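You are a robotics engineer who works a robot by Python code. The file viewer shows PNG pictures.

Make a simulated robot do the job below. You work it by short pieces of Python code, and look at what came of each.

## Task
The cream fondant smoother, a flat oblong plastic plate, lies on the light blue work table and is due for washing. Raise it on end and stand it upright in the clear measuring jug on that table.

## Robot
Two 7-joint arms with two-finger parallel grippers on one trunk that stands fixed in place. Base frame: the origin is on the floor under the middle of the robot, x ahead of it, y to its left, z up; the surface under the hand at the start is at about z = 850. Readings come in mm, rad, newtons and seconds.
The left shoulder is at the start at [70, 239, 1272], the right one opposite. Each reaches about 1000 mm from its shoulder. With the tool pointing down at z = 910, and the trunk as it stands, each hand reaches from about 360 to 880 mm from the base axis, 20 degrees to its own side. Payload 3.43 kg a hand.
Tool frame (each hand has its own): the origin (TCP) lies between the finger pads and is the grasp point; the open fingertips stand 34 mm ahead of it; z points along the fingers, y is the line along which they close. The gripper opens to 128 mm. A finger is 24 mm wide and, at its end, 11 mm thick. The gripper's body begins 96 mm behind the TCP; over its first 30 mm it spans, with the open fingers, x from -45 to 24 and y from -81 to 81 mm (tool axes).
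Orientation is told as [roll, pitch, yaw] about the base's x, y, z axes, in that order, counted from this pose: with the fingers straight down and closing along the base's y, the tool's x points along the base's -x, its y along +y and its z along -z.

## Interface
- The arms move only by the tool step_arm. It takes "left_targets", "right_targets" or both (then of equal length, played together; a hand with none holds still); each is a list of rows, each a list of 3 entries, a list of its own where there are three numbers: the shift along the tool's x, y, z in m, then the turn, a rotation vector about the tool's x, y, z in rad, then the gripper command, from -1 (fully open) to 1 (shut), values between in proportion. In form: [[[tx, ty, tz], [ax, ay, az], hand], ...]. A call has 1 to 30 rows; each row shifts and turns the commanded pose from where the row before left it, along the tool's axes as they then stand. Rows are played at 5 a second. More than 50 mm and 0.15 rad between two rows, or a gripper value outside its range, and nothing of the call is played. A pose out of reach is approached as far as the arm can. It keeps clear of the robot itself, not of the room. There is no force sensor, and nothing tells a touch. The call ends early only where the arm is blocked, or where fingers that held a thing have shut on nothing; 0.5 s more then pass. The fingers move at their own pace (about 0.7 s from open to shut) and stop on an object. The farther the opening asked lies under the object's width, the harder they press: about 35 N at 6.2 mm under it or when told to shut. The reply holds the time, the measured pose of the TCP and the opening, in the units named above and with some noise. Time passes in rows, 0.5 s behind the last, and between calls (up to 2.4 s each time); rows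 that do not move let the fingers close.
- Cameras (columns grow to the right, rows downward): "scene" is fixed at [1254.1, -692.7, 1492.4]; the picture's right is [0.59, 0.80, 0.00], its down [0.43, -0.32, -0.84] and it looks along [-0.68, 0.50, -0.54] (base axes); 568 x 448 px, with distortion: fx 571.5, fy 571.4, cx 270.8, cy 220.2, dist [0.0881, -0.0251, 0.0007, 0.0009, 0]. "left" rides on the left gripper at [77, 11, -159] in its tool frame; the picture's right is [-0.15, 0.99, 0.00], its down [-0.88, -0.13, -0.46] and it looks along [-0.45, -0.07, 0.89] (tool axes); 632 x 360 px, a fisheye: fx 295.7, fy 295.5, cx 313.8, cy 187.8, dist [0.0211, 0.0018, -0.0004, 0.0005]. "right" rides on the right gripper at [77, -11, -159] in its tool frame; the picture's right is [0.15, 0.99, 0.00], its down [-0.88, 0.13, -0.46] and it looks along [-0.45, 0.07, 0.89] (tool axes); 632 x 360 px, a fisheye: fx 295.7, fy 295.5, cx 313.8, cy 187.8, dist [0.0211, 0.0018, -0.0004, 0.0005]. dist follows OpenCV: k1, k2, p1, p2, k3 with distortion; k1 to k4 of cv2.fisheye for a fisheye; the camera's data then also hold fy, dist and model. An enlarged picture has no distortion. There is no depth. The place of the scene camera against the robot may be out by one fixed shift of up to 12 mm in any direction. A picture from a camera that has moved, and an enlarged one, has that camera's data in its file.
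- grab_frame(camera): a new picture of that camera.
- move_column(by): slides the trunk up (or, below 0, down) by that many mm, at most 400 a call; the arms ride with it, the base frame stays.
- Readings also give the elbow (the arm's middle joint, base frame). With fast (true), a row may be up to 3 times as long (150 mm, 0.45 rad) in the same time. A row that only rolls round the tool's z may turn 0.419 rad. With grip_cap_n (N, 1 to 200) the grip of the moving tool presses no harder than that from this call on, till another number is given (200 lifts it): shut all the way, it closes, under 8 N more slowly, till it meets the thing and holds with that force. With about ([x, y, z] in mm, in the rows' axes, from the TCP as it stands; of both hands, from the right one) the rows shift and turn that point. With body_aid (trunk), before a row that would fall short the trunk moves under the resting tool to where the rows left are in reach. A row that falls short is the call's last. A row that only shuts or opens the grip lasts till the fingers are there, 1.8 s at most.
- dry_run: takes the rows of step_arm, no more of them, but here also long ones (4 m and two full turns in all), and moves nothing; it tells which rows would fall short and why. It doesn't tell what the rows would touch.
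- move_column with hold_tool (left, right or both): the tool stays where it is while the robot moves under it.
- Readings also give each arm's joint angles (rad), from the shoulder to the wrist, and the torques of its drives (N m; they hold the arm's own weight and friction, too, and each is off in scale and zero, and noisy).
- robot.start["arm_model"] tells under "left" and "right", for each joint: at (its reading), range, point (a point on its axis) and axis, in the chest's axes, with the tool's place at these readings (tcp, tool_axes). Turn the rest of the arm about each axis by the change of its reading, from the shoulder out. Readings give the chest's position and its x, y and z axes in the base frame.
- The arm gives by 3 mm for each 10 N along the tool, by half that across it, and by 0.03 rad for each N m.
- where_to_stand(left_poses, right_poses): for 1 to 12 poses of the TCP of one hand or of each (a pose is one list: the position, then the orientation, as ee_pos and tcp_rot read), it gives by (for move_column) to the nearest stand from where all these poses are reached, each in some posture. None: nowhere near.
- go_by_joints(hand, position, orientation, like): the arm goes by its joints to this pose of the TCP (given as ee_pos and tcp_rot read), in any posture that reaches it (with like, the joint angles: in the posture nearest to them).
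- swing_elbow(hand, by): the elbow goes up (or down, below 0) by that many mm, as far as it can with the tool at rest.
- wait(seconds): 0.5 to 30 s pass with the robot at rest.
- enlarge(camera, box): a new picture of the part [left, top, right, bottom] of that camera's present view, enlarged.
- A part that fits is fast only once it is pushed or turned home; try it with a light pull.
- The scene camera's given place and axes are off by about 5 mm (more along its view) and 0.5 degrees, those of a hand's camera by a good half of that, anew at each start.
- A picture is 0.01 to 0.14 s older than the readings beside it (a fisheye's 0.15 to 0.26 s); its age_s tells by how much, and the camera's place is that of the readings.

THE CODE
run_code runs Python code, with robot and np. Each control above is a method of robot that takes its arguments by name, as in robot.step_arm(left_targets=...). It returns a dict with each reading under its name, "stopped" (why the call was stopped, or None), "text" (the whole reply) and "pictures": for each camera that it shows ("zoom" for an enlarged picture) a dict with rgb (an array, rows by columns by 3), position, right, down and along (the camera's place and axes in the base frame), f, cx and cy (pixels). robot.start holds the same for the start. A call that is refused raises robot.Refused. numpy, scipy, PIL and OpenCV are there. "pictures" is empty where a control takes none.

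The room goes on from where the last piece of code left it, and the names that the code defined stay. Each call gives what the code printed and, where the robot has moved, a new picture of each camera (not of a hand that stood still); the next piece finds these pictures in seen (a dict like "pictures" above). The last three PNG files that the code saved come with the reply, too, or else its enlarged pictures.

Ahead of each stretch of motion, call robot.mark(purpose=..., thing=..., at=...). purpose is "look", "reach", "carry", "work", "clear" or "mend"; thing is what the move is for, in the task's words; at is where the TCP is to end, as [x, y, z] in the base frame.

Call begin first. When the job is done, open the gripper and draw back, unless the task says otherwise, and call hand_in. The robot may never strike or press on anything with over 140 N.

Request:
begin()

```text
The code runs in /workdir/runs/start0.
t: 0.0
left_ee_pos: [663.5, 240.7, 1093.1]
left_tcp_rot: [0.001, 0.001, -0.001]
left_opening: 127.7
left_joint angles: [1.538, 0.668, -1.353, 1.573, 1.543, -1.766, 0.901]
left_joint torques: [39.58, 1.75, 9.12, -0.6, 0.55, -0.46, -0.47]
left_elbow: [425.8, 478.7, 1267.5]
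right_ee_pos: [647.5, -319.7, 1108.0]
right_tcp_rot: [-0.001, 0.002, 0.0]
right_opening: 127.9
right_joint angles: [1.405, 0.777, -1.1, 1.604, -1.686, 1.925, -2.361]
right_joint torques: [25.76, 0.94, 8.52, -0.38, 0.07, 0.0, -0.16]
right_elbow: [393.8, -518.6, 1232.4]
trunk travel left (down, up): [-752.0, 188.0]
chest position: [5.6, -0.8, 1271.8]
chest axes: [[1.0, -0.0004, -0.0047], [0.0004, 1.0, 0.0003], [0.0047, -0.0003, 1.0]]
at 0 s; pictures: scene, right, left
```

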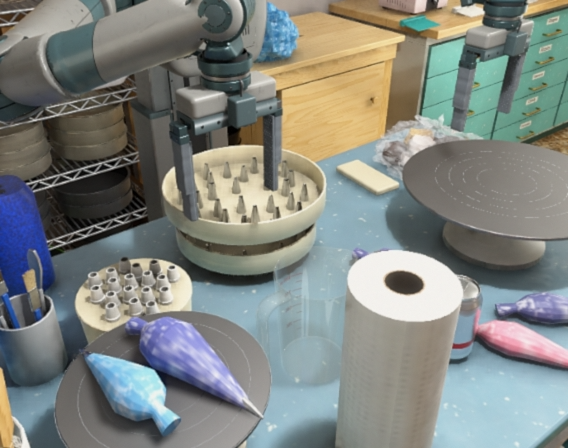

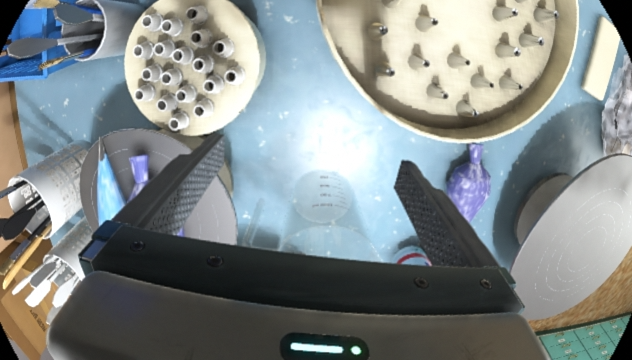

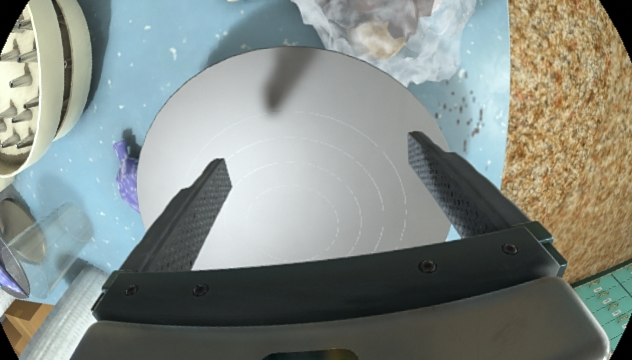

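```python
import cv2, json
from PIL import Image
print(robot.start.keys())
for k,v in robot.start['pictures'].items():
    print(k, {a:(b if a!='rgb' else b.shape) for a,b in v.items()})
print(robot.start['arm_model'])
z1=robot.enlarge(camera='scene', box=[310,125,430,220])
z2=robot.enlarge(camera='scene', box=[230,235,400,400])
z3=robot.enlarge(camera='right', box=[520,0,632,120])
print({a:(b if a!='rgb' else b.shape) for a,b in z1['pictures']['zoom'].items()})
print(z1['text'])
```

```text
dict_keys(['stopped', 'text', 't', 'left_ee_pos', 'left_tcp_rot', 'left_opening', 'left_joint angles', 'left_joint torques', 'left_elbow', 'right_ee_pos', 'right_tcp_rot', 'right_opening', 'right_joint angles', 'right_joint torques', 'right_elbow', 'trunk travel left (down, up)', 'chest position', 'chest axes', 'pictures', 'arm_model'])
scene {'position': array([1254.1, -692.7, 1492.4]), 'right': array([0.5939, 0.8045, 0.    ]), 'down': array([ 0.4322, -0.3191, -0.8434]), 'along': array([-0.6786,  0.5009, -0.5372]), 'f': 571.5, 'cx': 270.8, 'cy': 220.2, 'fy': 571.4, 'dist': array([ 0.0881, -0.0251,  0.0007,  0.0009,  0.    ]), 'model': 'radial', 'age_s': 0.132, 'rgb': (448, 568, 3)}
right {'position': array([ 570.9, -331.6, 1266.1]), 'right': array([-0.1449,  0.9894,  0.0012]), 'down': array([0.8808, 0.1285, 0.4556]), 'along': array([ 0.4507,  0.0671, -0.8902]), 'f': 295.7, 'cx': 313.8, 'cy': 187.8, 'fy': 295.5, 'dist': array([ 0.0211,  0.0018, -0.0004,  0.0005]), 'model': 'fisheye', 'age_s': 0.184, 'rgb': (360, 632, 3)}
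left {'position': array([ 586.2,  252.7, 1252.6]), 'right': array([1.453e-01, 9.894e-01, 4.000e-04]), 'down': array([ 0.8808, -0.1296,  0.4555]), 'along': array([ 0.4507, -0.0658, -0.8902]), 'f': 295.7, 'cx': 313.8, 'cy': 187.8, 'fy': 295.5, 'dist': array([ 0.0211,  0.0018, -0.0004,  0.0005]), 'model': 'fisheye', 'age_s': 0.21, 'rgb': (360, 632, 3)}
{'left': {'at': [1.53833, 0.66759, -1.3535, 1.57307, 1.54235, -1.76575, 0.90059], 'range': [[-1.15192, 2.96706], [-0.40143, 2.56563], [-2.56563, 2.56563], [0.03491, 2.51327], [-2.86234, 2.86234], [-2.00713, 2.00713], [-3.00197, 3.00197]], 'point': [[64.1, 163.6, 0.6], [64.1, 239.8, 0.6], [165.0, 319.3, -2.2], [420.3, 480.0, -2.3], [511.5, 417.4, 18.4], [650.8, 241.5, 64.0], [651.2, 241.5, 9.0]], 'axis': [[0.0, -1.0, 0.0003], [0.0278, 0.0003, 0.9996], [-0.785, -0.6191, 0.022], [0.1063, -0.1696, -0.9798], [-0.6085, 0.7682, -0.199], [-0.783, -0.6219, -0.0063], [-0.0083, 0.0002, 1.0]], 'slides': [False, False, False, False, False, False, False], 'tcp': [652.7, 241.5, -172.0], 'tool_axes': [[-1.0, -0.001, -0.0083], [-0.001, 1.0, -0.0002], [0.0083, -0.0002, -1.0]]}, 'right': {'at': [1.40551, 0.77615, -1.09921, 1.60448, -1.68686, 1.9251, -2.3623], 'range': [[-1.15192, 2.96706], [-0.40143, 2.56563], [-2.56563, 2.56563], [0.03491, 2.51327], [-2.86234, 2.86234], [-2.00713, 2.00713], [-3.00197, 3.00197]], 'point': [[64.1, -163.0, 0.7], [64.1, -239.1, 0.7], [154.6, -329.1, -13.9], [388.3, -518.5, -36.7], [483.7, -469.6, -2.2], [635.8, -318.8, 78.4], [636.2, -318.8, 23.4]], 'axis': [[0.0, -1.0, 0.0003], [-0.16, -0.0003, -0.9871], [0.7045, -0.7005, -0.114], [-0.1716, -0.324, 0.9304], [0.6646, 0.6591, 0.352], [-0.7025, 0.7117, -0.0061], [0.0082, -0.0005, -1.0]], 'slides': [False, False, False, False, False, False, False], 'tcp': [637.7, -318.9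, -157.6], 'tool_axes': [[-1.0, 0.0004, -0.0082], [0.0004, 1.0, -0.0005], [0.0082, -0.0005, -1.0]]}}
{'position': array([1254.1, -692.7, 1492.4]), 'right': array([0.5939, 0.8045, 0.    ]), 'down': array([ 0.4322, -0.3191, -0.8434]), 'along': array([-0.6786,  0.5009, -0.5372]), 'f': 2692.0, 'cx': -180.5, 'cy': 447.4, 'age_s': 0.132, 'rgb': (447, 568, 3)}
4.71 times; it has an f, cx and cy of its own
at 0 s; pictures: 002_zoom.png, 003_zoom.png, 004_zoom.png
```

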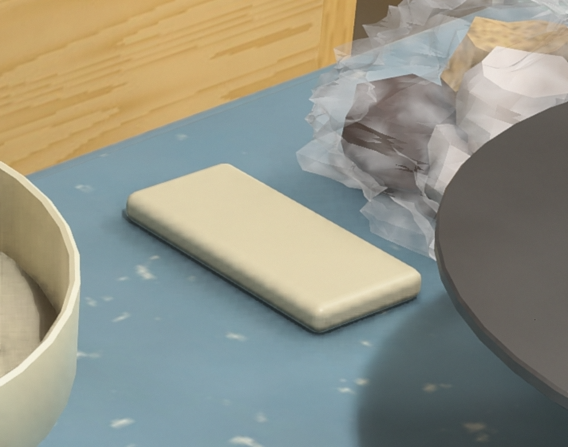

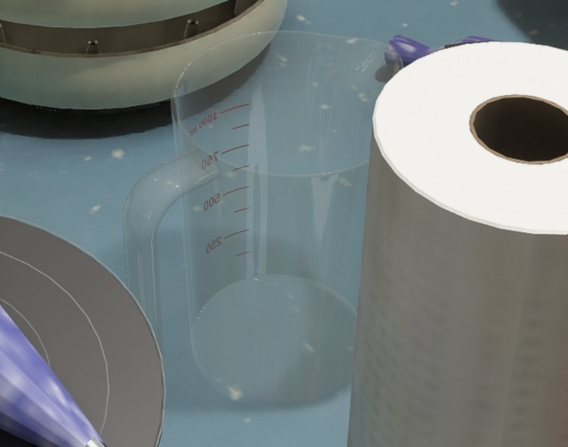

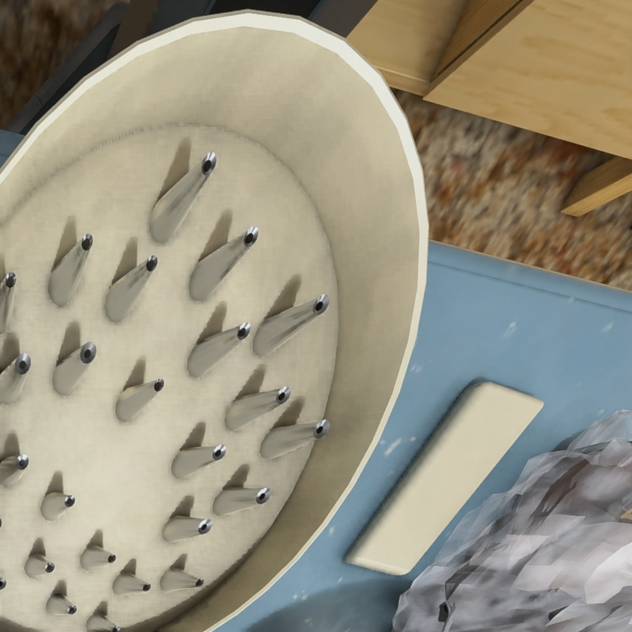

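```python
from scipy.spatial.transform import Rotation as Rot
def ray(p,u,v):
    if 'dist' in p and p.get('model') in ('radial','fisheye'):
        K=np.array([[p['f'],0,p['cx']],[0,p.get('fy',p['f']),p['cy']],[0,0,1]])
        pt=np.array([[[u,v]]],float)
        if p['model']=='fisheye': x,y=cv2.fisheye.undistortPoints(pt,K,np.array(p['dist']).reshape(4,1))[0,0]
        else: x,y=cv2.undistortPoints(pt,K,np.array(p['dist']))[0,0]
    else:
        x=(u-p['cx'])/p['f']; y=(v-p['cy'])/p.get('fy',p['f'])
    d=x*np.array(p['right'])+y*np.array(p['down'])+np.array(p['along'])
    return np.array(p['position'],float), d/np.linalg.norm(d)
def onz(p,u,v,z):
    o,d=ray(p,u,v); return o+d*(z-o[2])/d[2]
def tri(*obs):
    A=np.zeros((3,3));b=np.zeros(3);rs=[]
    for p,u,v in obs:
        o,d=ray(p,u,v);M=np.eye(3)-np.outer(d,d);A+=M;b+=M@o;rs.append((o,M))
    X=np.linalg.solve(A,b)
    return X,[round(float(np.linalg.norm(M@(X-o))),1) for o,M in rs]
def proj(p,X):
    X=np.atleast_2d(np.array(X,float))-np.array(p['position'])
    c=np.stack([X@np.array(p['right']),X@np.array(p['down']),X@np.array(p['along'])],1)
    K=np.array([[p['f'],0,p['cx']],[0,p.get('fy',p['f']),p['cy']],[0,0,1]])
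    if p.get('model')=='fisheye':
        return cv2.fisheye.projectPoints(c.reshape(-1,1,3),np.zeros(3),np.zeros(3),K,np.array(p['dist']).reshape(4,1))[0].reshape(-1,2)
    d=np.array(p['dist']) if p.get('model')=='radial' else np.zeros(5)
    return cv2.projectPoints(c.reshape(-1,1,3),np.zeros(3),np.zeros(3),K,d)[0].reshape(-1,2)
np.set_printoptions(precision=3,suppress=True,linewidth=150)
P0=robot.start['pictures']
Z1,Z2,Z3=[z['pictures']['zoom'] for z in (z1,z2,z3)]
for a,b in [((127,197),(482,378)),((226,163),(545,401)),((422,274),(405,571)),((319,314),(349,558))]:
    print(tri((Z1,*a),(Z3,*b)), onz(Z1,*a,862), onz(Z3,*b,862))
print(onz(Z1,318,333,850),onz(Z1,124,214,850),onz(Z1,420,294,850))
print('jug', onz(Z2,282,340,850))
Z4=robot.enlarge(camera='right', box=[230,140,410,280])['pictures']['zoom']
Z5=robot.enlarge(camera='left', box=[0,170,130,310])['pictures']['zoom']
Z6=robot.enlarge(camera='scene', box=[290,80,568,300])['pictures']['zoom']
```

```text
(array([359.915, 159.357, 859.757]), [3.8, 3.8]) [359.568 162.689 862.   ] [362.066 150.763 862.   ]
(array([367.465, 222.217, 864.334]), [2.6, 2.6]) [361.351 230.316 862.   ] [367.179 220.932 862.   ]
(array([509.704, 215.006, 862.611]), [4.1, 4.1]) [505.363 223.133 862.   ] [509.832 208.96  862.   ]
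(array([507.189, 146.836, 861.871]), [4.9, 4.9]) [503.56  154.764 862.   ] [507.228 139.238 862.   ]
[501.98  157.373 850.   ] [355.864 164.937 850.   ] [504.522 224.713 850.   ]
jug [ 796.911 -273.967  850.   ]
at 0 s; pictures: 005_zoom.png, 006_zoom.png, 007_zoom.png
```

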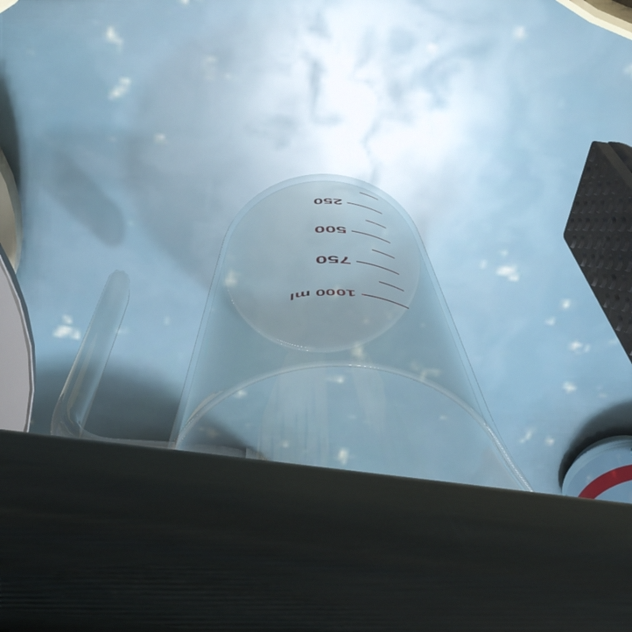

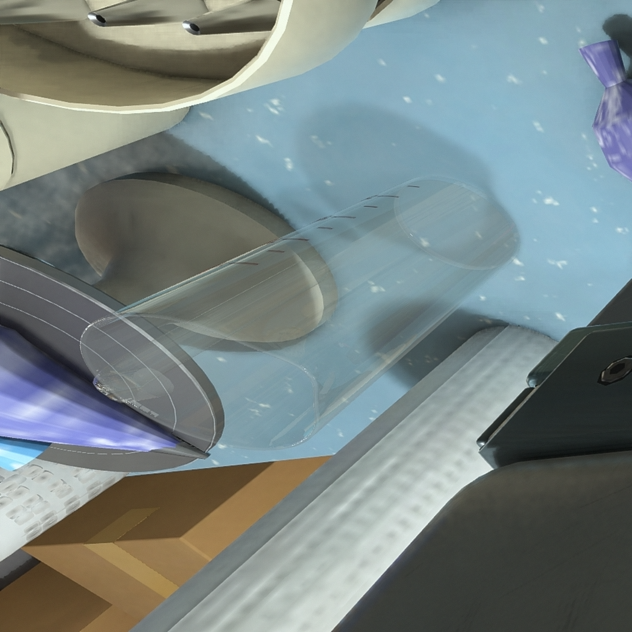

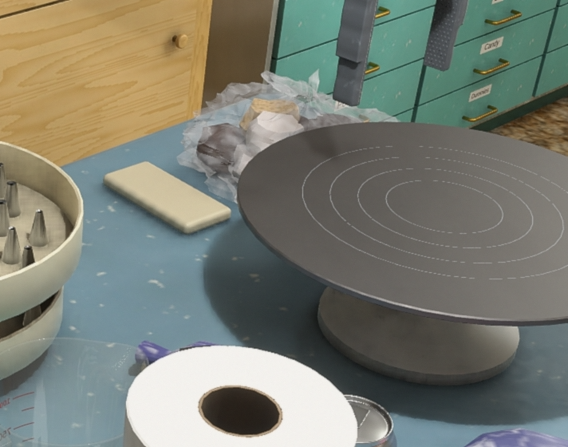

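```python
Z7=robot.enlarge(camera='scene', box=[268,235,363,310])['pictures']['zoom']
Z8=robot.enlarge(camera='scene', box=[268,320,363,395])['pictures']['zoom']
def save(p,name,s=2,enh=False,pts=None):
    im=p['rgb'].copy()
    if enh:
        lab=cv2.cvtColor(im,cv2.COLOR_RGB2LAB); lab[...,0]=cv2.createCLAHE(4,(4,4)).apply(lab[...,0]); im=cv2.cvtColor(lab,cv2.COLOR_LAB2RGB)
    im=cv2.resize(im,None,fx=s,fy=s,interpolation=cv2.INTER_CUBIC)
    if pts is not None:
        for q in proj(p,pts):
            if np.all(np.abs(q)<1e4): cv2.circle(im,(int(round((q[0]+.5)*s-.5)),int(round((q[1]+.5)*s-.5))),2,(255,0,0),-1)
    Image.fromarray(im).save(name)
save(Z7,'a.png',2,True);save(Z8,'b.png',2,True);save(Z5,'c.png',2,True)
```

```text
at 0 s; pictures: a.png, b.png, c.png
```

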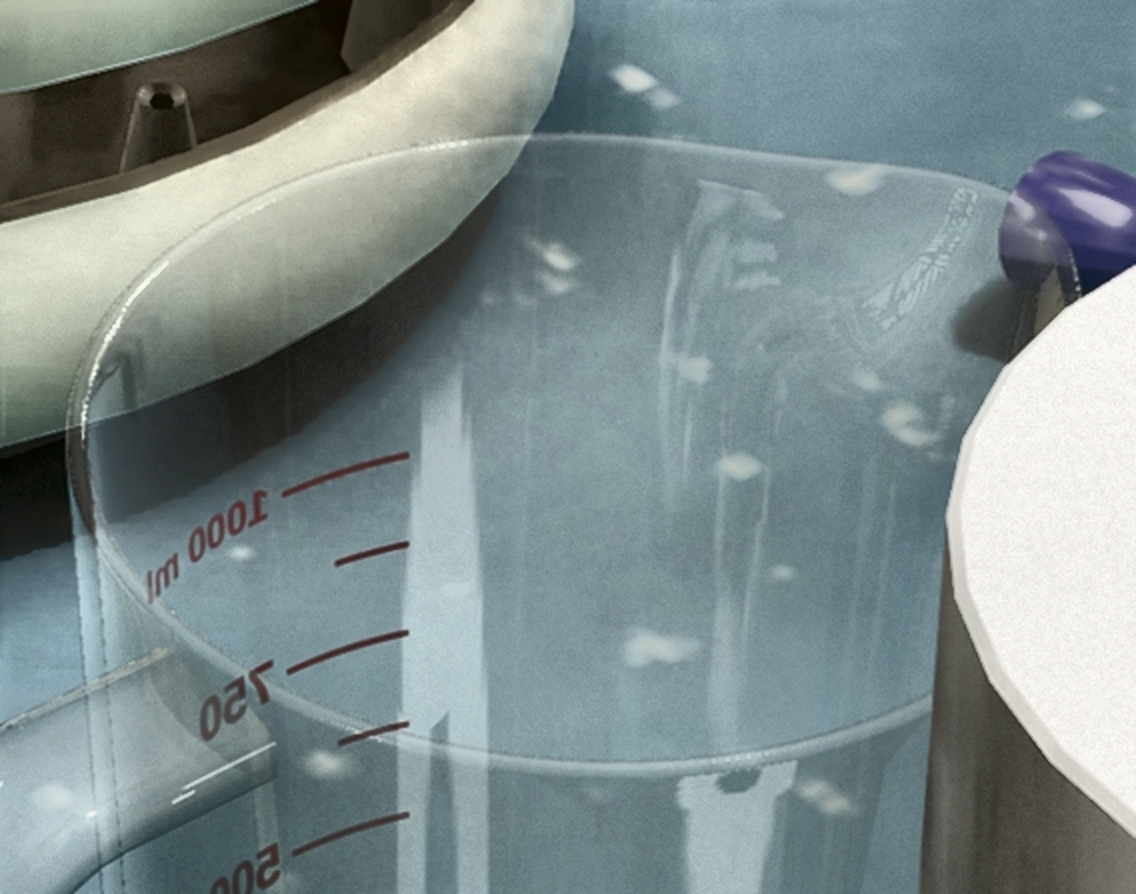

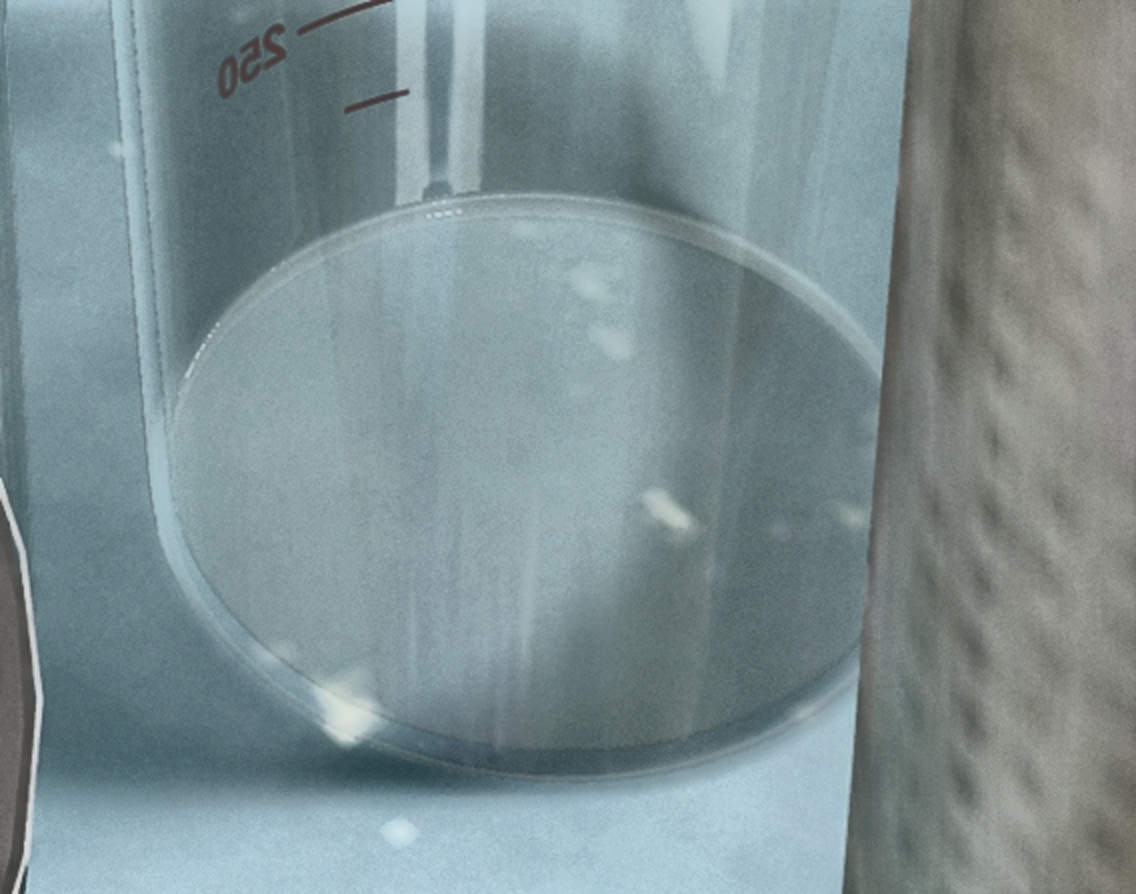

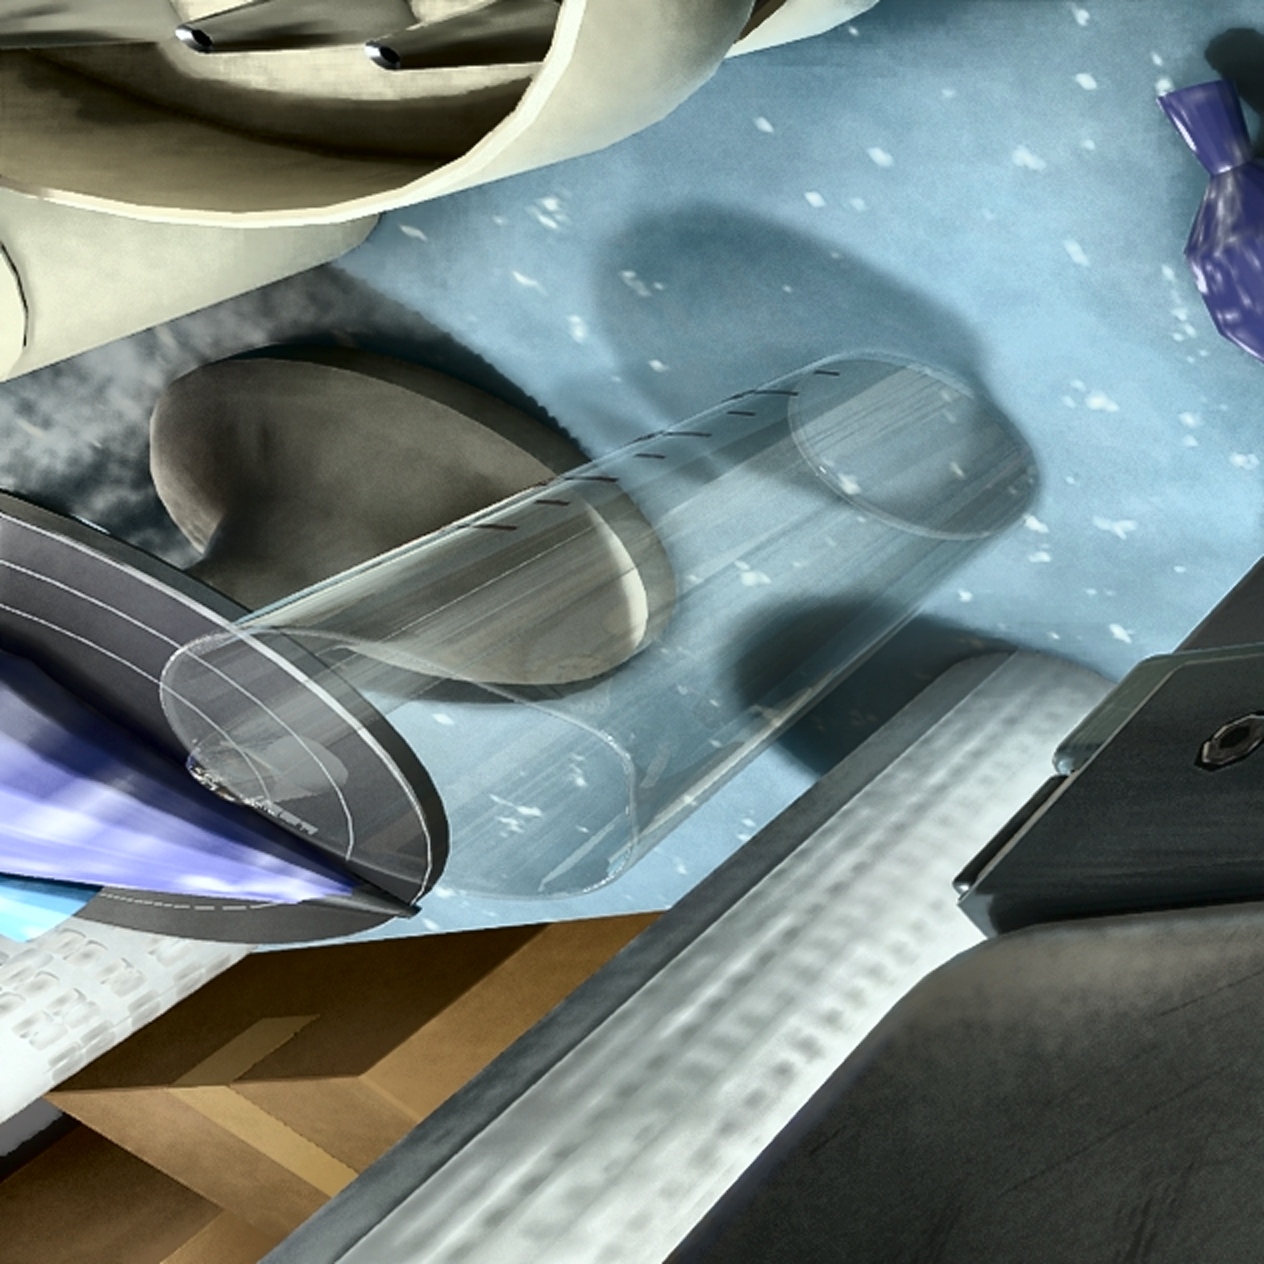

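```python
from scipy.optimize import least_squares
def fitc(obs,x0,zfix=None):
    def res(x):
        z=zfix if zfix is not None else x[3]
        return [np.linalg.norm(onz(p,u,v,z)[:2]-x[:2])-x[2] for p,u,v in obs]
    r=least_squares(res,x0 if zfix is None else x0[:3]); return r.x, np.round(np.std(r.fun),2)
def O(p,l,s=1): return [(p,(u+.5)/s-.5,(v+.5)/s-.5) for u,v in l]
rimS=O(Z7,[(75,430),(110,320),(170,255),(270,197),(400,152),(520,137),(100,545),(180,635),(290,700),(420,747),(600,768),(780,755),(920,708)],2)
rimR=O(Z4,[(190,418),(230,390),(280,371),(335,365),(400,375),(450,399),(490,432),(515,468)])
rimL=O(Z5,[(162,690),(180,652),(250,628),(330,637),(190,755),(440,888)],2)
botS=O(Z8,[(172,450),(210,345),(290,265),(420,218),(560,212),(700,240),(820,310),(200,580),(300,680),(450,740),(600,750),(760,715),(850,655)],2)
botR=O(Z4,[(322,180),(228,270),(260,332),(320,350),(380,334),(416,270),(390,205),(255,207)])
botL=O(Z5,[(792,410),(825,470),(900,522),(975,535),(1035,485),(990,410),(920,367),(850,357)],2)
print('rim',fitc(rimS+rimR+rimL,[797,-274,55,1020]))
print('rim RL',fitc(rimR+rimL,[797,-274,55,1020]))
for z in (1010,1020,1030,1040): print(z,fitc(rimS,[797,-274,55],z),fitc(rimR,[797,-274,55],z),fitc(rimL,[797,-274,55],z))
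print('bot',fitc(botS+botR+botL,[797,-274,45,855]))
for o in (botS,botR,botL): print(fitc(o,[797,-274,45],855))
print('1000 line', tri((Z7,204,228),(Z4,409,308),(Z5,258,264)))
print('250 line', tri((Z8,204,46),(Z4,378,199),(Z5,420,187)))
S,L,R=P0['scene'],P0['left'],P0['right']
tt=O(S,[(403,175),(420,150),(470,140),(530,143),(420,205),(480,232),(540,239)])+O(L,[(138,170),(160,107),(220,62),(290,46),(360,58),(420,100),(453,230)])
print('turntable',fitc(tt,[750,230,170,950]))
ns=O(S,[(161,185),(180,215),(245,228),(300,213),(327,180),(305,156),(240,145)])+O(R,[(318,10),(345,75),(400,122),(460,141),(530,118),(568,70),(579,20)])
print('nozzle stand',fitc(ns,[480,-150,150,980]))
pr=O(S,[(347,280),(370,255),(410,250),(450,270),(462,295),(440,319),(400,320),(365,304)])
for z in (1080,1100,1120,1140): print('roll',z,fitc(pr,[950,-280,60],z))
print('roll base L', onz(Z5,490,326,850),onz(Z5,545,337,850), onz(Z5,510,325,850))
print('can',tri((S,465,282),(R,412,262)))
print('bag pts', [onz(Z1,*q,855) for q in [(298,160),(360,215),(435,258)]], [onz(L,*q,860) for q in [(295,5),(325,45),(420,82),(465,72)]])
print('table edge',onz(Z3,430,242,850),onz(Z3,630,290,850),onz(Z1,30,175,850),onz(Z1,320,68,850))
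```

```text
rim (array([ 796.645, -282.212,   58.684, 1021.455]), np.float64(2.66))
rim RL (array([ 797.375, -284.949,   60.767, 1020.84 ]), np.float64(0.72))
1010 (array([ 787.869, -269.776,   59.239]), np.float64(0.36)) (array([ 809.129, -282.992,   65.22 ]), np.float64(0.49)) (array([ 807.097, -311.06 ,   62.674]), np.float64(0.49))
1020 (array([ 797.534, -278.543,   58.011]), np.float64(0.35)) (array([ 799.827, -284.89 ,   62.673]), np.float64(0.47)) (array([ 797.992, -287.822,   60.091]), np.float64(0.47))
1030 (array([ 807.199, -287.31 ,   56.783]), np.float64(0.34)) (array([ 790.525, -286.788,   60.126]), np.float64(0.45)) (array([ 788.886, -264.584,   57.507]), np.float64(0.45))
1040 (array([ 816.864, -296.077,   55.555]), np.float64(0.34)) (array([ 781.223, -288.686,   57.58 ]), np.float64(0.43)) (array([ 779.781, -241.345,   54.924]), np.float64(0.43))
bot (array([ 796.257, -279.682,   46.622,  854.566]), np.float64(2.26))
(array([ 798.042, -277.142,   46.339]), np.float64(0.42))
(array([ 795.252, -283.839,   46.315]), np.float64(0.67))
(array([ 795.067, -279.287,   47.711]), np.float64(0.6))
1000 line (array([ 742.461, -262.662,  974.605]), [3.8, 2.9, 1.4])
250 line (array([ 748.188, -263.695,  872.068]), [4.0, 3.4, 1.0])
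turntable (array([767.521, 203.359, 188.392, 985.721]), np.float64(3.02))
nozzle stand (array([ 484.246, -189.232,  151.63 ,  991.955]), np.float64(3.55))
roll 1080 (array([ 930.133, -264.284,   63.753]), np.float64(1.73))
roll 1100 (array([ 945.844, -285.06 ,   60.661]), np.float64(1.65))
roll 1120 (array([ 961.556, -305.837,   57.569]), np.float64(1.56))
roll 1140 (array([ 977.267, -326.614,   54.477]), np.float64(1.48))
roll base L [ 915.082 -328.635  850.   ] [ 937.012 -282.62   850.   ] [ 916.73  -308.221  850.   ]
can (array([875.855, -95.386, 934.789]), [39.3, 39.3])
bag pts [array([371.496, 273.705, 855.   ]), array([435.14 , 254.329, 855.   ]), array([489.507, 250.729, 855.   ])] [array([527.518, 237.757, 860.   ]), array([585.122, 267.431, 860.   ]), array([646.603, 389.313, 860.   ]), array([635.864, 458.969, 860.   ])]
table edge [291.827  50.938 850.   ] [290.551 238.03  850.   ] [293.19  154.763 850.   ] [288.055 375.237 850.   ]
at 0 s; pictures: none, as the robot has not moved
```

```python
from scipy.spatial.transform import Slerp
from scipy.interpolate import CubicSpline, PchipInterpolator
R0=np.diag([-1.,1,-1])
def RM(rpy): return Rot.from_euler('xyz',rpy).as_matrix()@R0
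def RPY(M): return Rot.from_matrix(M@R0).as_euler('xyz')
def g(op): return float(np.clip(1-2*op/128,-1,1))
cmd={h:[np.array(robot.start[h+'_ee_pos'],float),RM(robot.start[h+'_tcp_rot']),-1.0] for h in ('left','right')}
def rows_from(st,poses):
    p,M=st[0],st[1]; rows=[]
    for q,N,gr in poses:
        rows.append([(M.T@(np.array(q,float)-p)/1000).tolist(),Rot.from_matrix(M.T@N).as_rotvec().tolist(),float(gr)]); p,M=np.array(q,float),N
    return rows
def show(r):
    print('t',r['t'],'stopped',r['stopped'])
    for h in ('left','right'):
        if h+'_ee_pos' in r: print(h,r[h+'_ee_pos'],r[h+'_tcp_rot'],'open',r[h+'_opening'],'\n   q',r[h+'_joint angles'],'elbow',r[h+'_elbow'],'\n   tq',r[h+'_joint torques'])
    print('chest',r.get('chest position'))
def Lhand(az,el=0):
    return Rot.from_euler('z',az,degrees=True).as_matrix()@Rot.from_euler('y',-90+el,degrees=True).as_matrix()@R0
Rg=RM([0,0,-0.06])
for az in (-90,-75,-60,-45):
  for H in ([600,-80,1120],[660,-120,1120]):
    poses=[([480,195,1070],Rg,-.5),([415,187,990],Rg,-.4),([415,187,886],Rg,-.4),([420,187,1040],Rg,-.4),(H,Lhand(az),-.4)]
    r=robot.dry_run(left_targets=rows_from(cmd['left'],poses)); print(az,H,r['text'])
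poses=[([640,-130,1280],RM([0,0,.3]),0),([640,-130,1210],RM([0,0,.3]),0),([797,-282,1200],RM([0,0,0]),0),([797,-282,995],RM([0,0,0]),0)]
r=robot.dry_run(right_targets=rows_from(cmd['right'],poses)); print(r)
```

```text
-90 [600, -80, 1120] every row is in reach
-90 [660, -120, 1120] every row is in reach
-75 [600, -80, 1120] every row is in reach
-75 [660, -120, 1120] every row is in reach
-60 [600, -80, 1120] every row is in reach
-60 [660, -120, 1120] every row is in reach
-45 [600, -80, 1120] every row is in reach
-45 [660, -120, 1120] every row is in reach
{'stopped': None, 'text': 'every row is in reach', 'every row is in reach': '', 'pictures': {}}
at 0 s; pictures: scene
```

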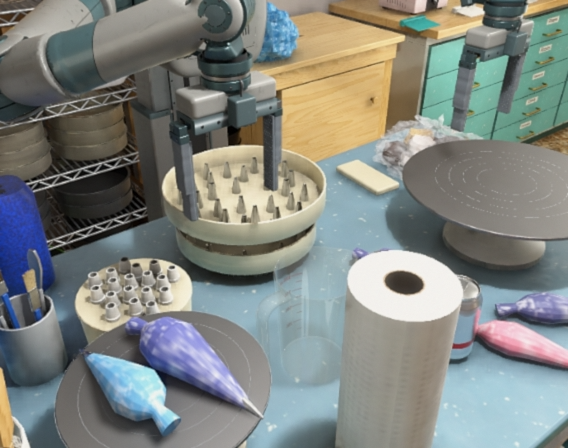

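```python
def path(st,wps,n=None,vmax=40,wmax=0.13):
    """smooth poses through waypoints (pos,R,grip)"""
    W=[st]+list(wps)
    P=np.array([w[0] for w in W],float); G=np.array([w[2] for w in W],float)
    Rs=Rot.from_matrix(np.array([w[1] for w in W]))
    d=[max(np.linalg.norm(P[i+1]-P[i])/vmax,(Rs[i].inv()*Rs[i+1]).magnitude()/wmax,1e-3) for i in range(len(W)-1)]
    s=np.r_[0,np.cumsum(d)]
    if n is None: n=int(np.ceil(s[-1]*1.1+2))
    w=np.minimum(1,np.minimum(np.arange(1,n+1),np.arange(n,0,-1))/3.0); u=np.minimum(np.cumsum(w)/w.sum()*s[-1],s[-1])
    pp=PchipInterpolator(s,P)(u); rr=Slerp(s,Rs)(u).as_matrix(); gg=np.interp(u,s,G)
    return [(pp[i],rr[i],gg[i]) for i in range(n)]
last=None
def play(left=None,right=None,dry=False,**kw):
    global last
    a={}
    if left: a['left_targets']=rows_from(cmd['left'],left)
    if right: a['right_targets']=rows_from(cmd['right'],right)
    for k,v in a.items(): print(k,len(v),'max',round(max(np.linalg.norm(r[0]) for r in v),4),round(max(np.linalg.norm(r[1]) for r in v),3))
    t=robot.dry_run(**a)['text']; print(t)
    if dry or 'every row is in reach' not in t: return None
    r=robot.step_arm(**a,**kw); last=r
    if left: cmd['left']=list(left[-1])
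    if right: cmd['right']=list(right[-1])
    show(r); return r
robot.mark(purpose='reach',thing='fondant smoother',at=[415,186,975])
r=play(left=path(cmd['left'],[([470,198,1065],Rg,g(100)),([415,186,975],Rg,g(92))]))
P1=robot.grab_frame(camera='left')['pictures']['left']
print(proj(P1,[[360,159,862],[367,222,862],[510,215,862],[507,147,862]]))
save(P1,'a.png',2)
```

```text
left_targets 11 max 0.039 0.01
every row is in reach
t 3.4 stopped None
left [414.2, 185.2, 975.2] [0.001, -0.005, -0.057] open 93.1 
   q [1.293, 0.794, -1.44, 2.407, 1.381, -1.669, 1.532] elbow [386.0, 519.7, 1184.3] 
   tq [27.06, 4.82, 6.68, 0.9, 0.6, -0.54, -0.43]
right [648.5, -319.8, 1107.5] [-0.001, 0.002, 0.0] open 127.9 
   q [1.407, 0.773, -1.1, 1.599, -1.686, 1.927, -2.365] elbow [395.9, -517.8, 1229.9] 
   tq [25.58, 0.7, 8.59, 0.23, -0.01, 0.02, -0.14]
chest [5.6, -0.0, 1270.6]
[[273.73   79.945]
 [343.133  73.182]
 [358.696 207.669]
 [297.21  216.289]]
at 3 s; pictures: scene, left, a.png
```

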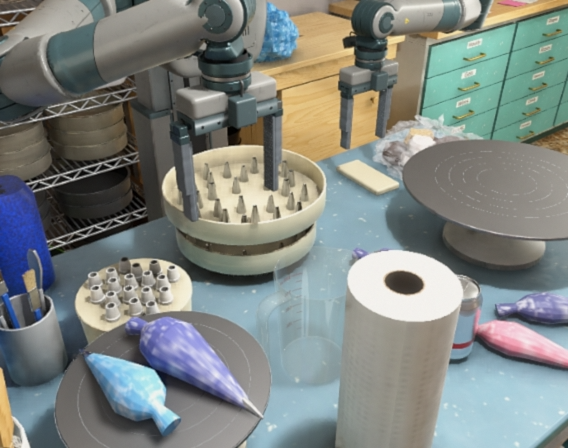

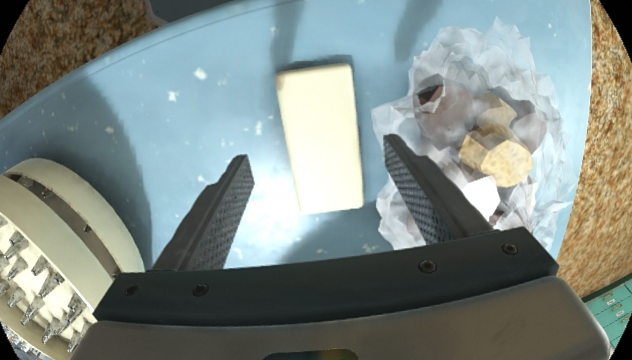

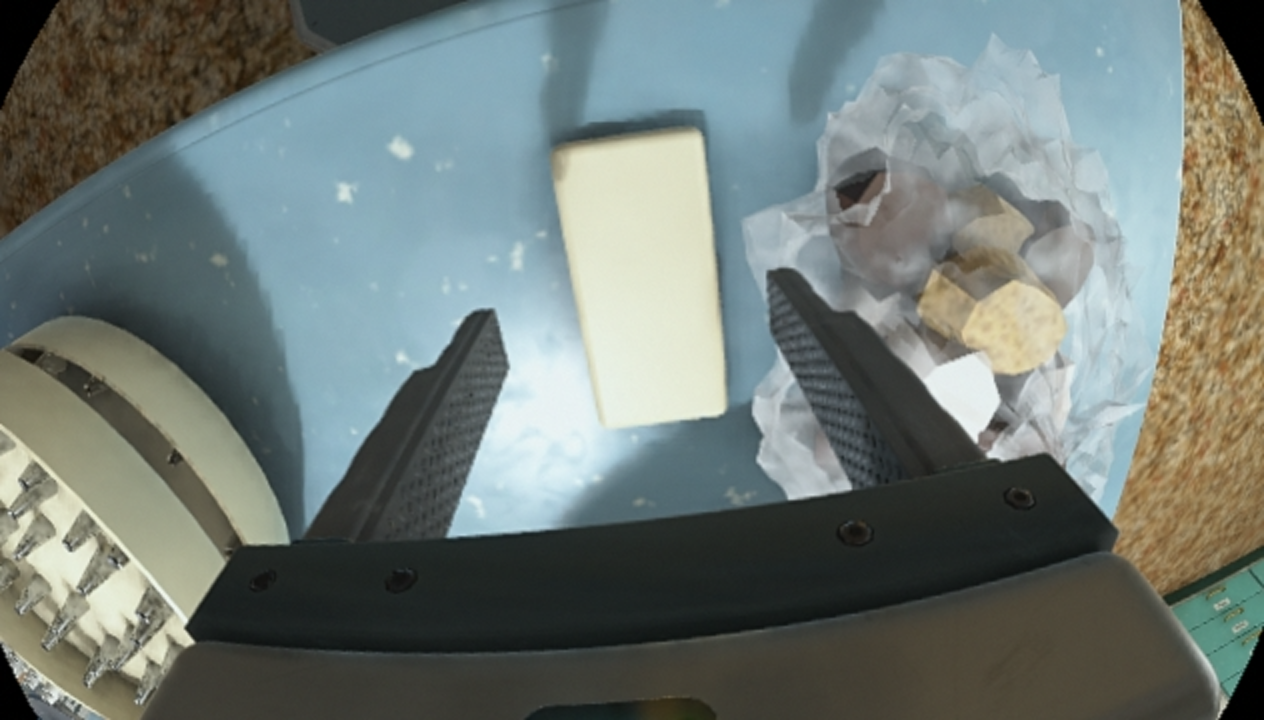

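```python
Y1=robot.enlarge(camera='left', box=[220,40,420,240])['pictures']['zoom']
Y2=robot.enlarge(camera='scene', box=[310,110,430,205])['pictures']['zoom']
def tips(r,h):
    p=np.array(r[h+'_ee_pos']);M=RM(r[h+'_tcp_rot']);o=r[h+'_opening']/2
    return np.array([p+M@np.array([sx*12,sy*o,34]) for sx in(-1,1) for sy in (-1,1)])
save(Y1,'a.png',2,False,tips(last,'left'));save(Y2,'b.png',2,False,tips(last,'left'))
```

```text
at 3 s; pictures: a.png, b.png
```

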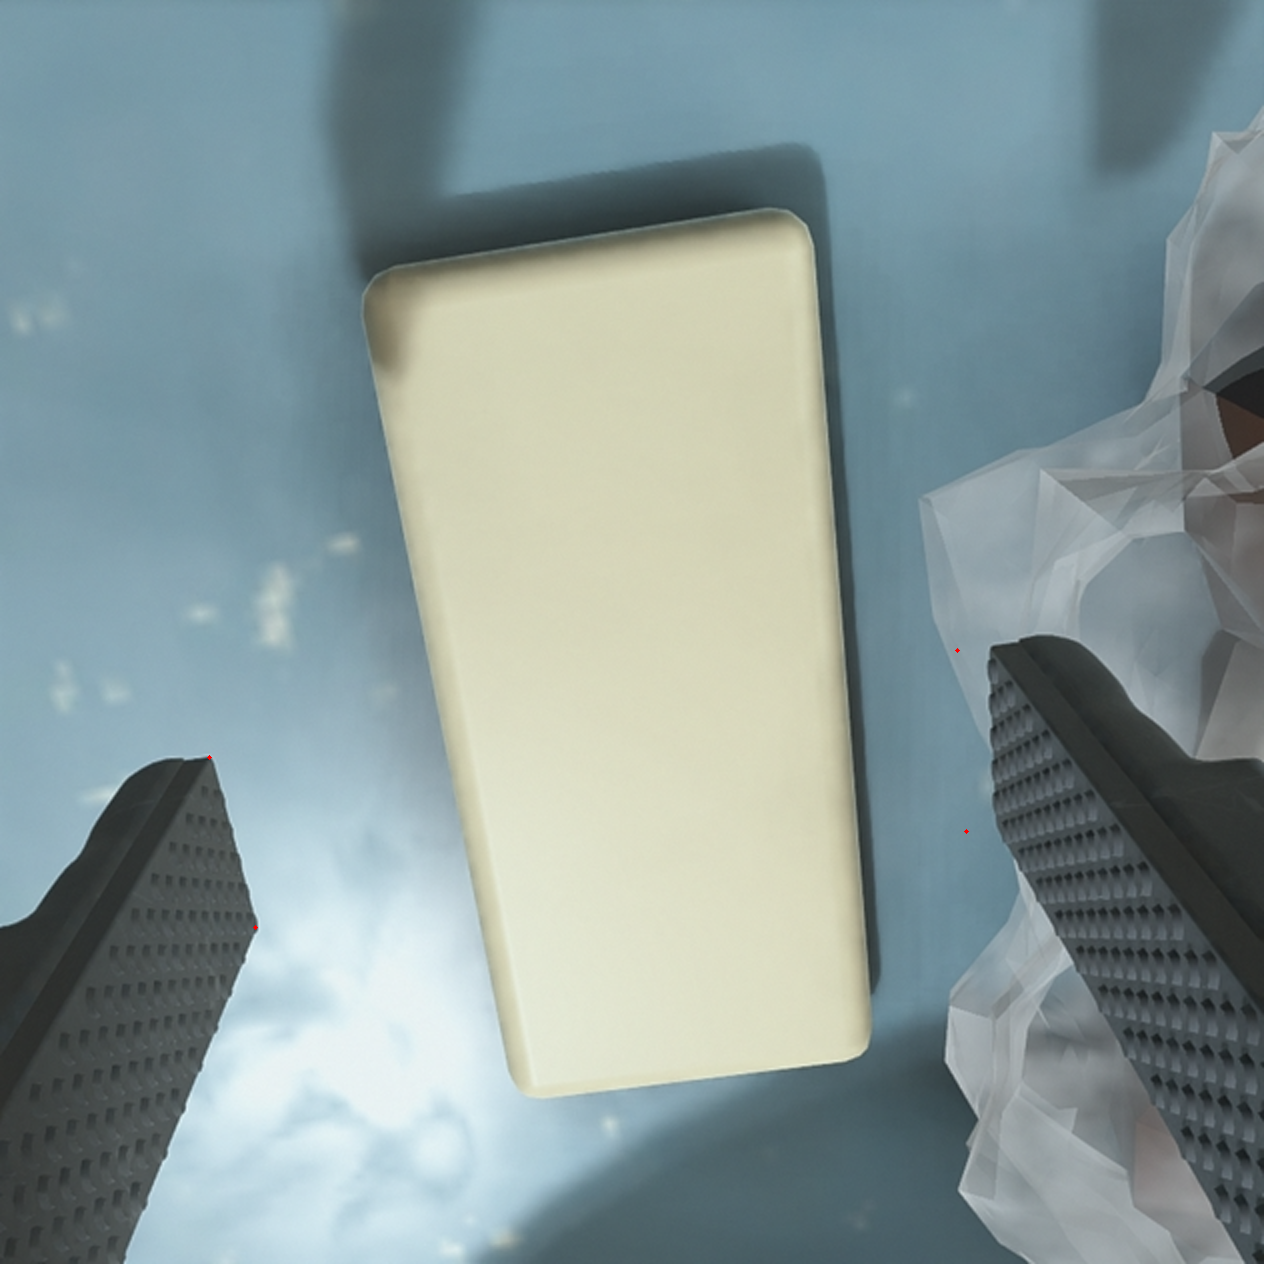

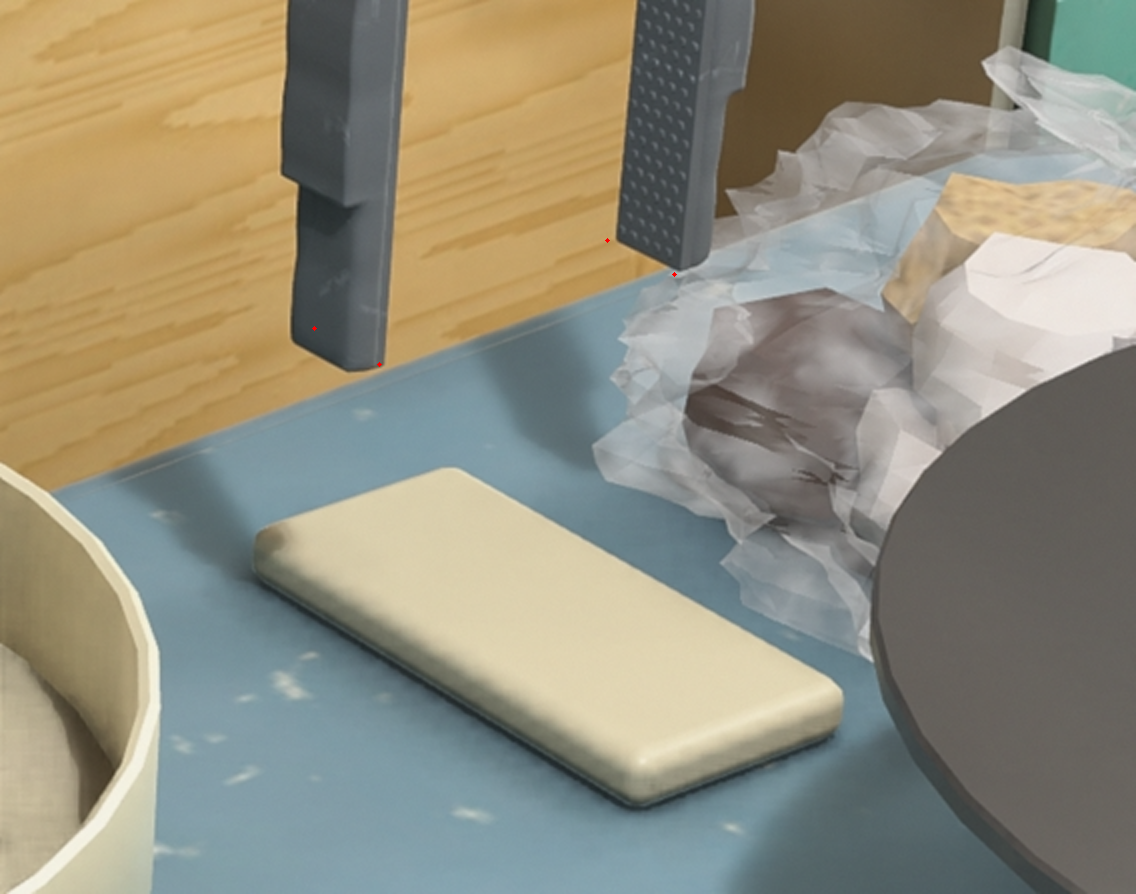

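```python
def T2(pa,a,pb,b,s=2): return tri(O(pa,[a],s)[0],O(pb,[b],s)[0])
for a,b in [((343,544),(309,656)),((201,612),(246,697)),((116,691),(215,738)),((610,1126),(733,828)),((274,607),(289,685))]:
    print('speck',T2(Y1,a,Y2,b))
print('bag',T2(Y1,(920,498),Y2,(593,447)),T2(Y1,(935,615),Y2,(606,480)),T2(Y1,(950,995),Y2,(721,563)))
print('tip',T2(Y1,(255,928),Y2,(386,362)),T2(Y1,(997,826),Y2,(680,269)),T2(Y1,(991,648),Y2,(617,238)));print(tips(last,'left'))
E={'r':[(368,340),(440,700),(510,1065)],'l':[(815,270),(845,650),(870,1020)],'n':[(410,264),(760,208)],'f':[(550,1097),(840,1062)]}
for k,v in E.items():
    pts=np.array([onz(*o,858) for o in O(Y1,v,2)]); d=pts[-1]-pts[0]; print(k,pts[:,:2].tolist(),np.arctan2(d[1],d[0]))
print(onz(*O(Y2,[(638,806)],2)[0],850), proj(Y2,[[503,156,850],[503,156,862],[503,156,865]])*2)
```

```text
speck (array([397.601, 145.989, 849.082]), [1.4, 1.4])
speck (array([404.216, 118.539, 849.467]), [1.7, 1.7])
speck (array([414.969,  98.928, 849.334]), [1.7, 1.7])
speck (array([523.257, 166.904, 850.935]), [0.4, 0.4])
speck (array([405.953, 131.313, 849.36 ]), [1.6, 1.6])
bag (array([401.214, 239.081, 880.995]), [0.0, 0.0]) (array([416.518, 235.439, 880.337]), [5.0, 5.0]) (array([474.916, 223.991, 888.3  ]), [11.9, 11.9])
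tip (array([424.158, 138.695, 941.787]), [0.8, 0.8]) (array([428.528, 234.382, 941.755]), [0.6, 0.6]) (array([405.323, 236.04 , 941.13 ]), [0.5, 0.5])
[[423.7   138.066 941.214]
 [429.004 231.015 941.307]
 [399.74  139.433 941.094]
 [405.043 232.382 941.187]]
r [[364.33145244283503, 159.44583848898066], [424.6848440358746, 155.98307951695062], [500.2495653265295, 151.06358241079636]] -0.061593360733582694
l [[368.60013139636504, 230.4480442818764], [430.23808236527987, 226.81411075402403], [504.57943812803296, 221.62299857415917]] -0.06480902702543037
n [[354.84895707575504, 168.81536388549978], [358.1059661692134, 223.44219162549112]] 1.5112439419241934
f [[509.1186168695141, 157.15844151617785], [512.8337099483149, 214.64253891426506]] 1.5062578932629904
[501.609 158.069 850.   ] [[635.233 810.144]
 [640.282 766.135]
 [641.553 755.064]]
at 3 s; pictures: none, as the robot has not moved
```

```python
Rg=RM([0,0,-0.064])
robot.mark(purpose='reach',thing='fondant smoother',at=[381,193,885.5])
r=play(left=path(cmd['left'],[([383,193,935],Rg,g(88)),([381,193,885.5],Rg,g(88))],vmax=25))
Y3=robot.enlarge(camera='left', box=[220,80,440,280])['pictures']['zoom']
Y4=robot.enlarge(camera='scene', box=[310,110,430,205])['pictures']['zoom']
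```

```text
left_targets 7 max 0.0203 0.002
every row is in reach
t 5.2 stopped None
left [378.7, 192.5, 886.7] [0.001, -0.003, -0.065] open 87.1 
   q [1.115, 0.819, -1.566, 2.421, 1.115, -1.59, 1.534] elbow [353.3, 528.4, 1131.1] 
   tq [24.74, 5.39, 5.68, 3.12, 0.47, -0.44, -0.5]
right [648.4, -319.8, 1107.5] [-0.001, 0.002, 0.0] open 127.9 
   q [1.405, 0.773, -1.1, 1.599, -1.688, 1.925, -2.365] elbow [397.7, -517.8, 1232.8] 
   tq [25.91, 0.39, 7.99, -0.57, 0.08, 0.03, -0.19]
chest [4.5, 0.6, 1271.4]
at 5 s; pictures: scene, left, 028_zoom.png, 029_zoom.png
```

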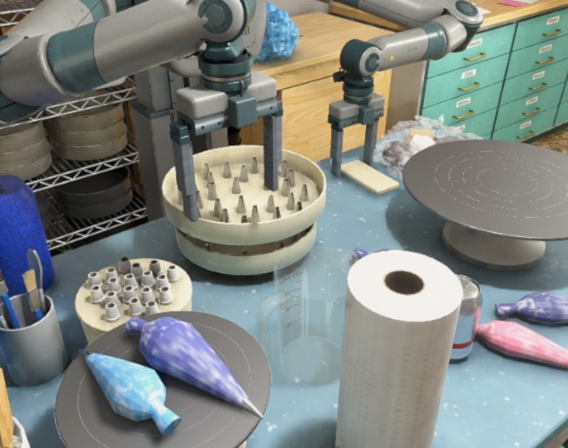

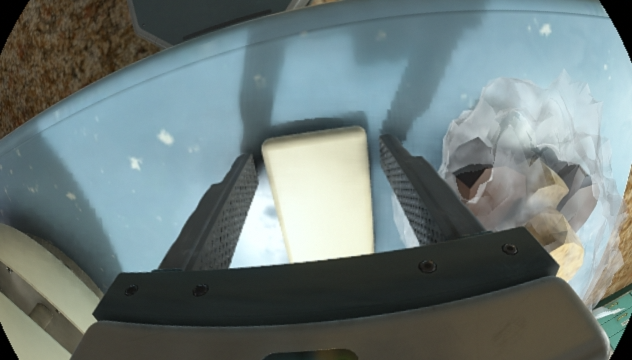

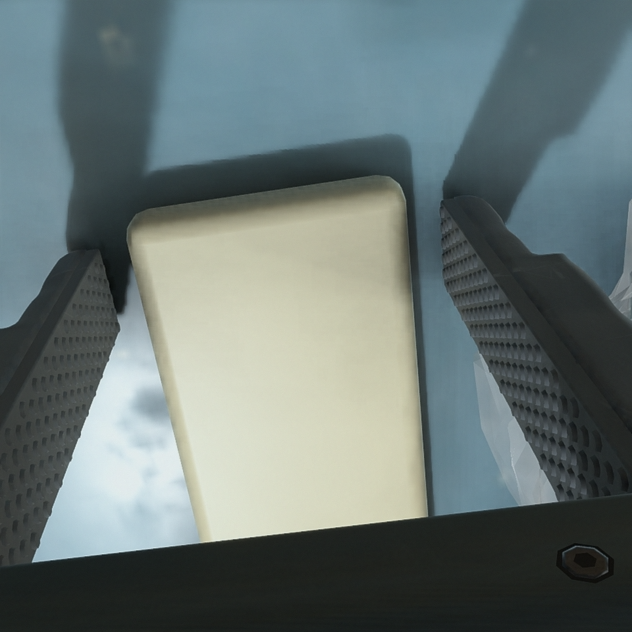

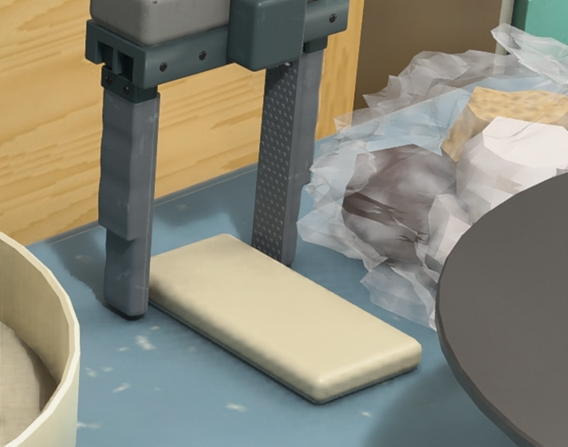

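```python
robot.mark(purpose='reach',thing='fondant smoother',at=[382,193,884.3])
pg=np.array([382,193,884.3])
r=play(left=[(pg,Rg,g(78)),(pg,Rg,1.0),(pg,Rg,1.0)])
if 64<r['left_opening']<74:
    robot.mark(purpose='carry',thing='fondant smoother',at=[386,188,960])
    r=play(left=path(cmd['left'],[([386,188,960],Rg,1.0)],vmax=25))
Y3=robot.enlarge(camera='left', box=[220,80,440,280])['pictures']['zoom']
Y4=robot.enlarge(camera='scene', box=[310,90,430,185])['pictures']['zoom']
```

```text
left_targets 3 max 0.0016 0.0
every row is in reach
t 6.1 stopped None
left [381.3, 192.2, 886.3] [0.0, -0.003, -0.065] open 69.1 
   q [1.115, 0.82, -1.566, 2.419, 1.114, -1.587, 1.529] elbow [353.0, 530.5, 1133.2] 
   tq [24.5, 6.63, 5.53, 2.6, 0.6, -0.59, -0.48]
right [648.3, -320.0, 1107.5] [-0.001, 0.002, 0.0] open 127.9 
   q [1.405, 0.773, -1.1, 1.599, -1.688, 1.925, -2.367] elbow [397.7, -517.8, 1232.8] 
   tq [25.77, 0.04, 7.98, -0.43, 0.06, 0.05, -0.06]
chest [4.3, 0.4, 1271.4]
left_targets 6 max 0.019 0.0
every row is in reach
t 7.8 stopped None
left [385.0, 188.4, 962.1] [0.0, -0.001, -0.065] open 69.1 
   q [1.262, 0.805, -1.475, 2.478, 1.333, -1.66, 1.588] elbow [375.2, 524.7, 1176.5] 
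   tq [27.85, 4.7, 6.47, 1.25, 0.63, -0.54, -0.54]
right [648.5, -319.8, 1107.5] [-0.001, 0.002, 0.0] open 127.9 
   q [1.405, 0.775, -1.1, 1.599, -1.688, 1.925, -2.365] elbow [397.7, -517.8, 1232.8] 
   tq [25.65, 0.93, 7.73, -0.06, -0.01, -0.11, -0.12]
chest [4.6, 0.5, 1271.6]
at 8 s; pictures: scene, left, 035_zoom.png, 036_zoom.png
```

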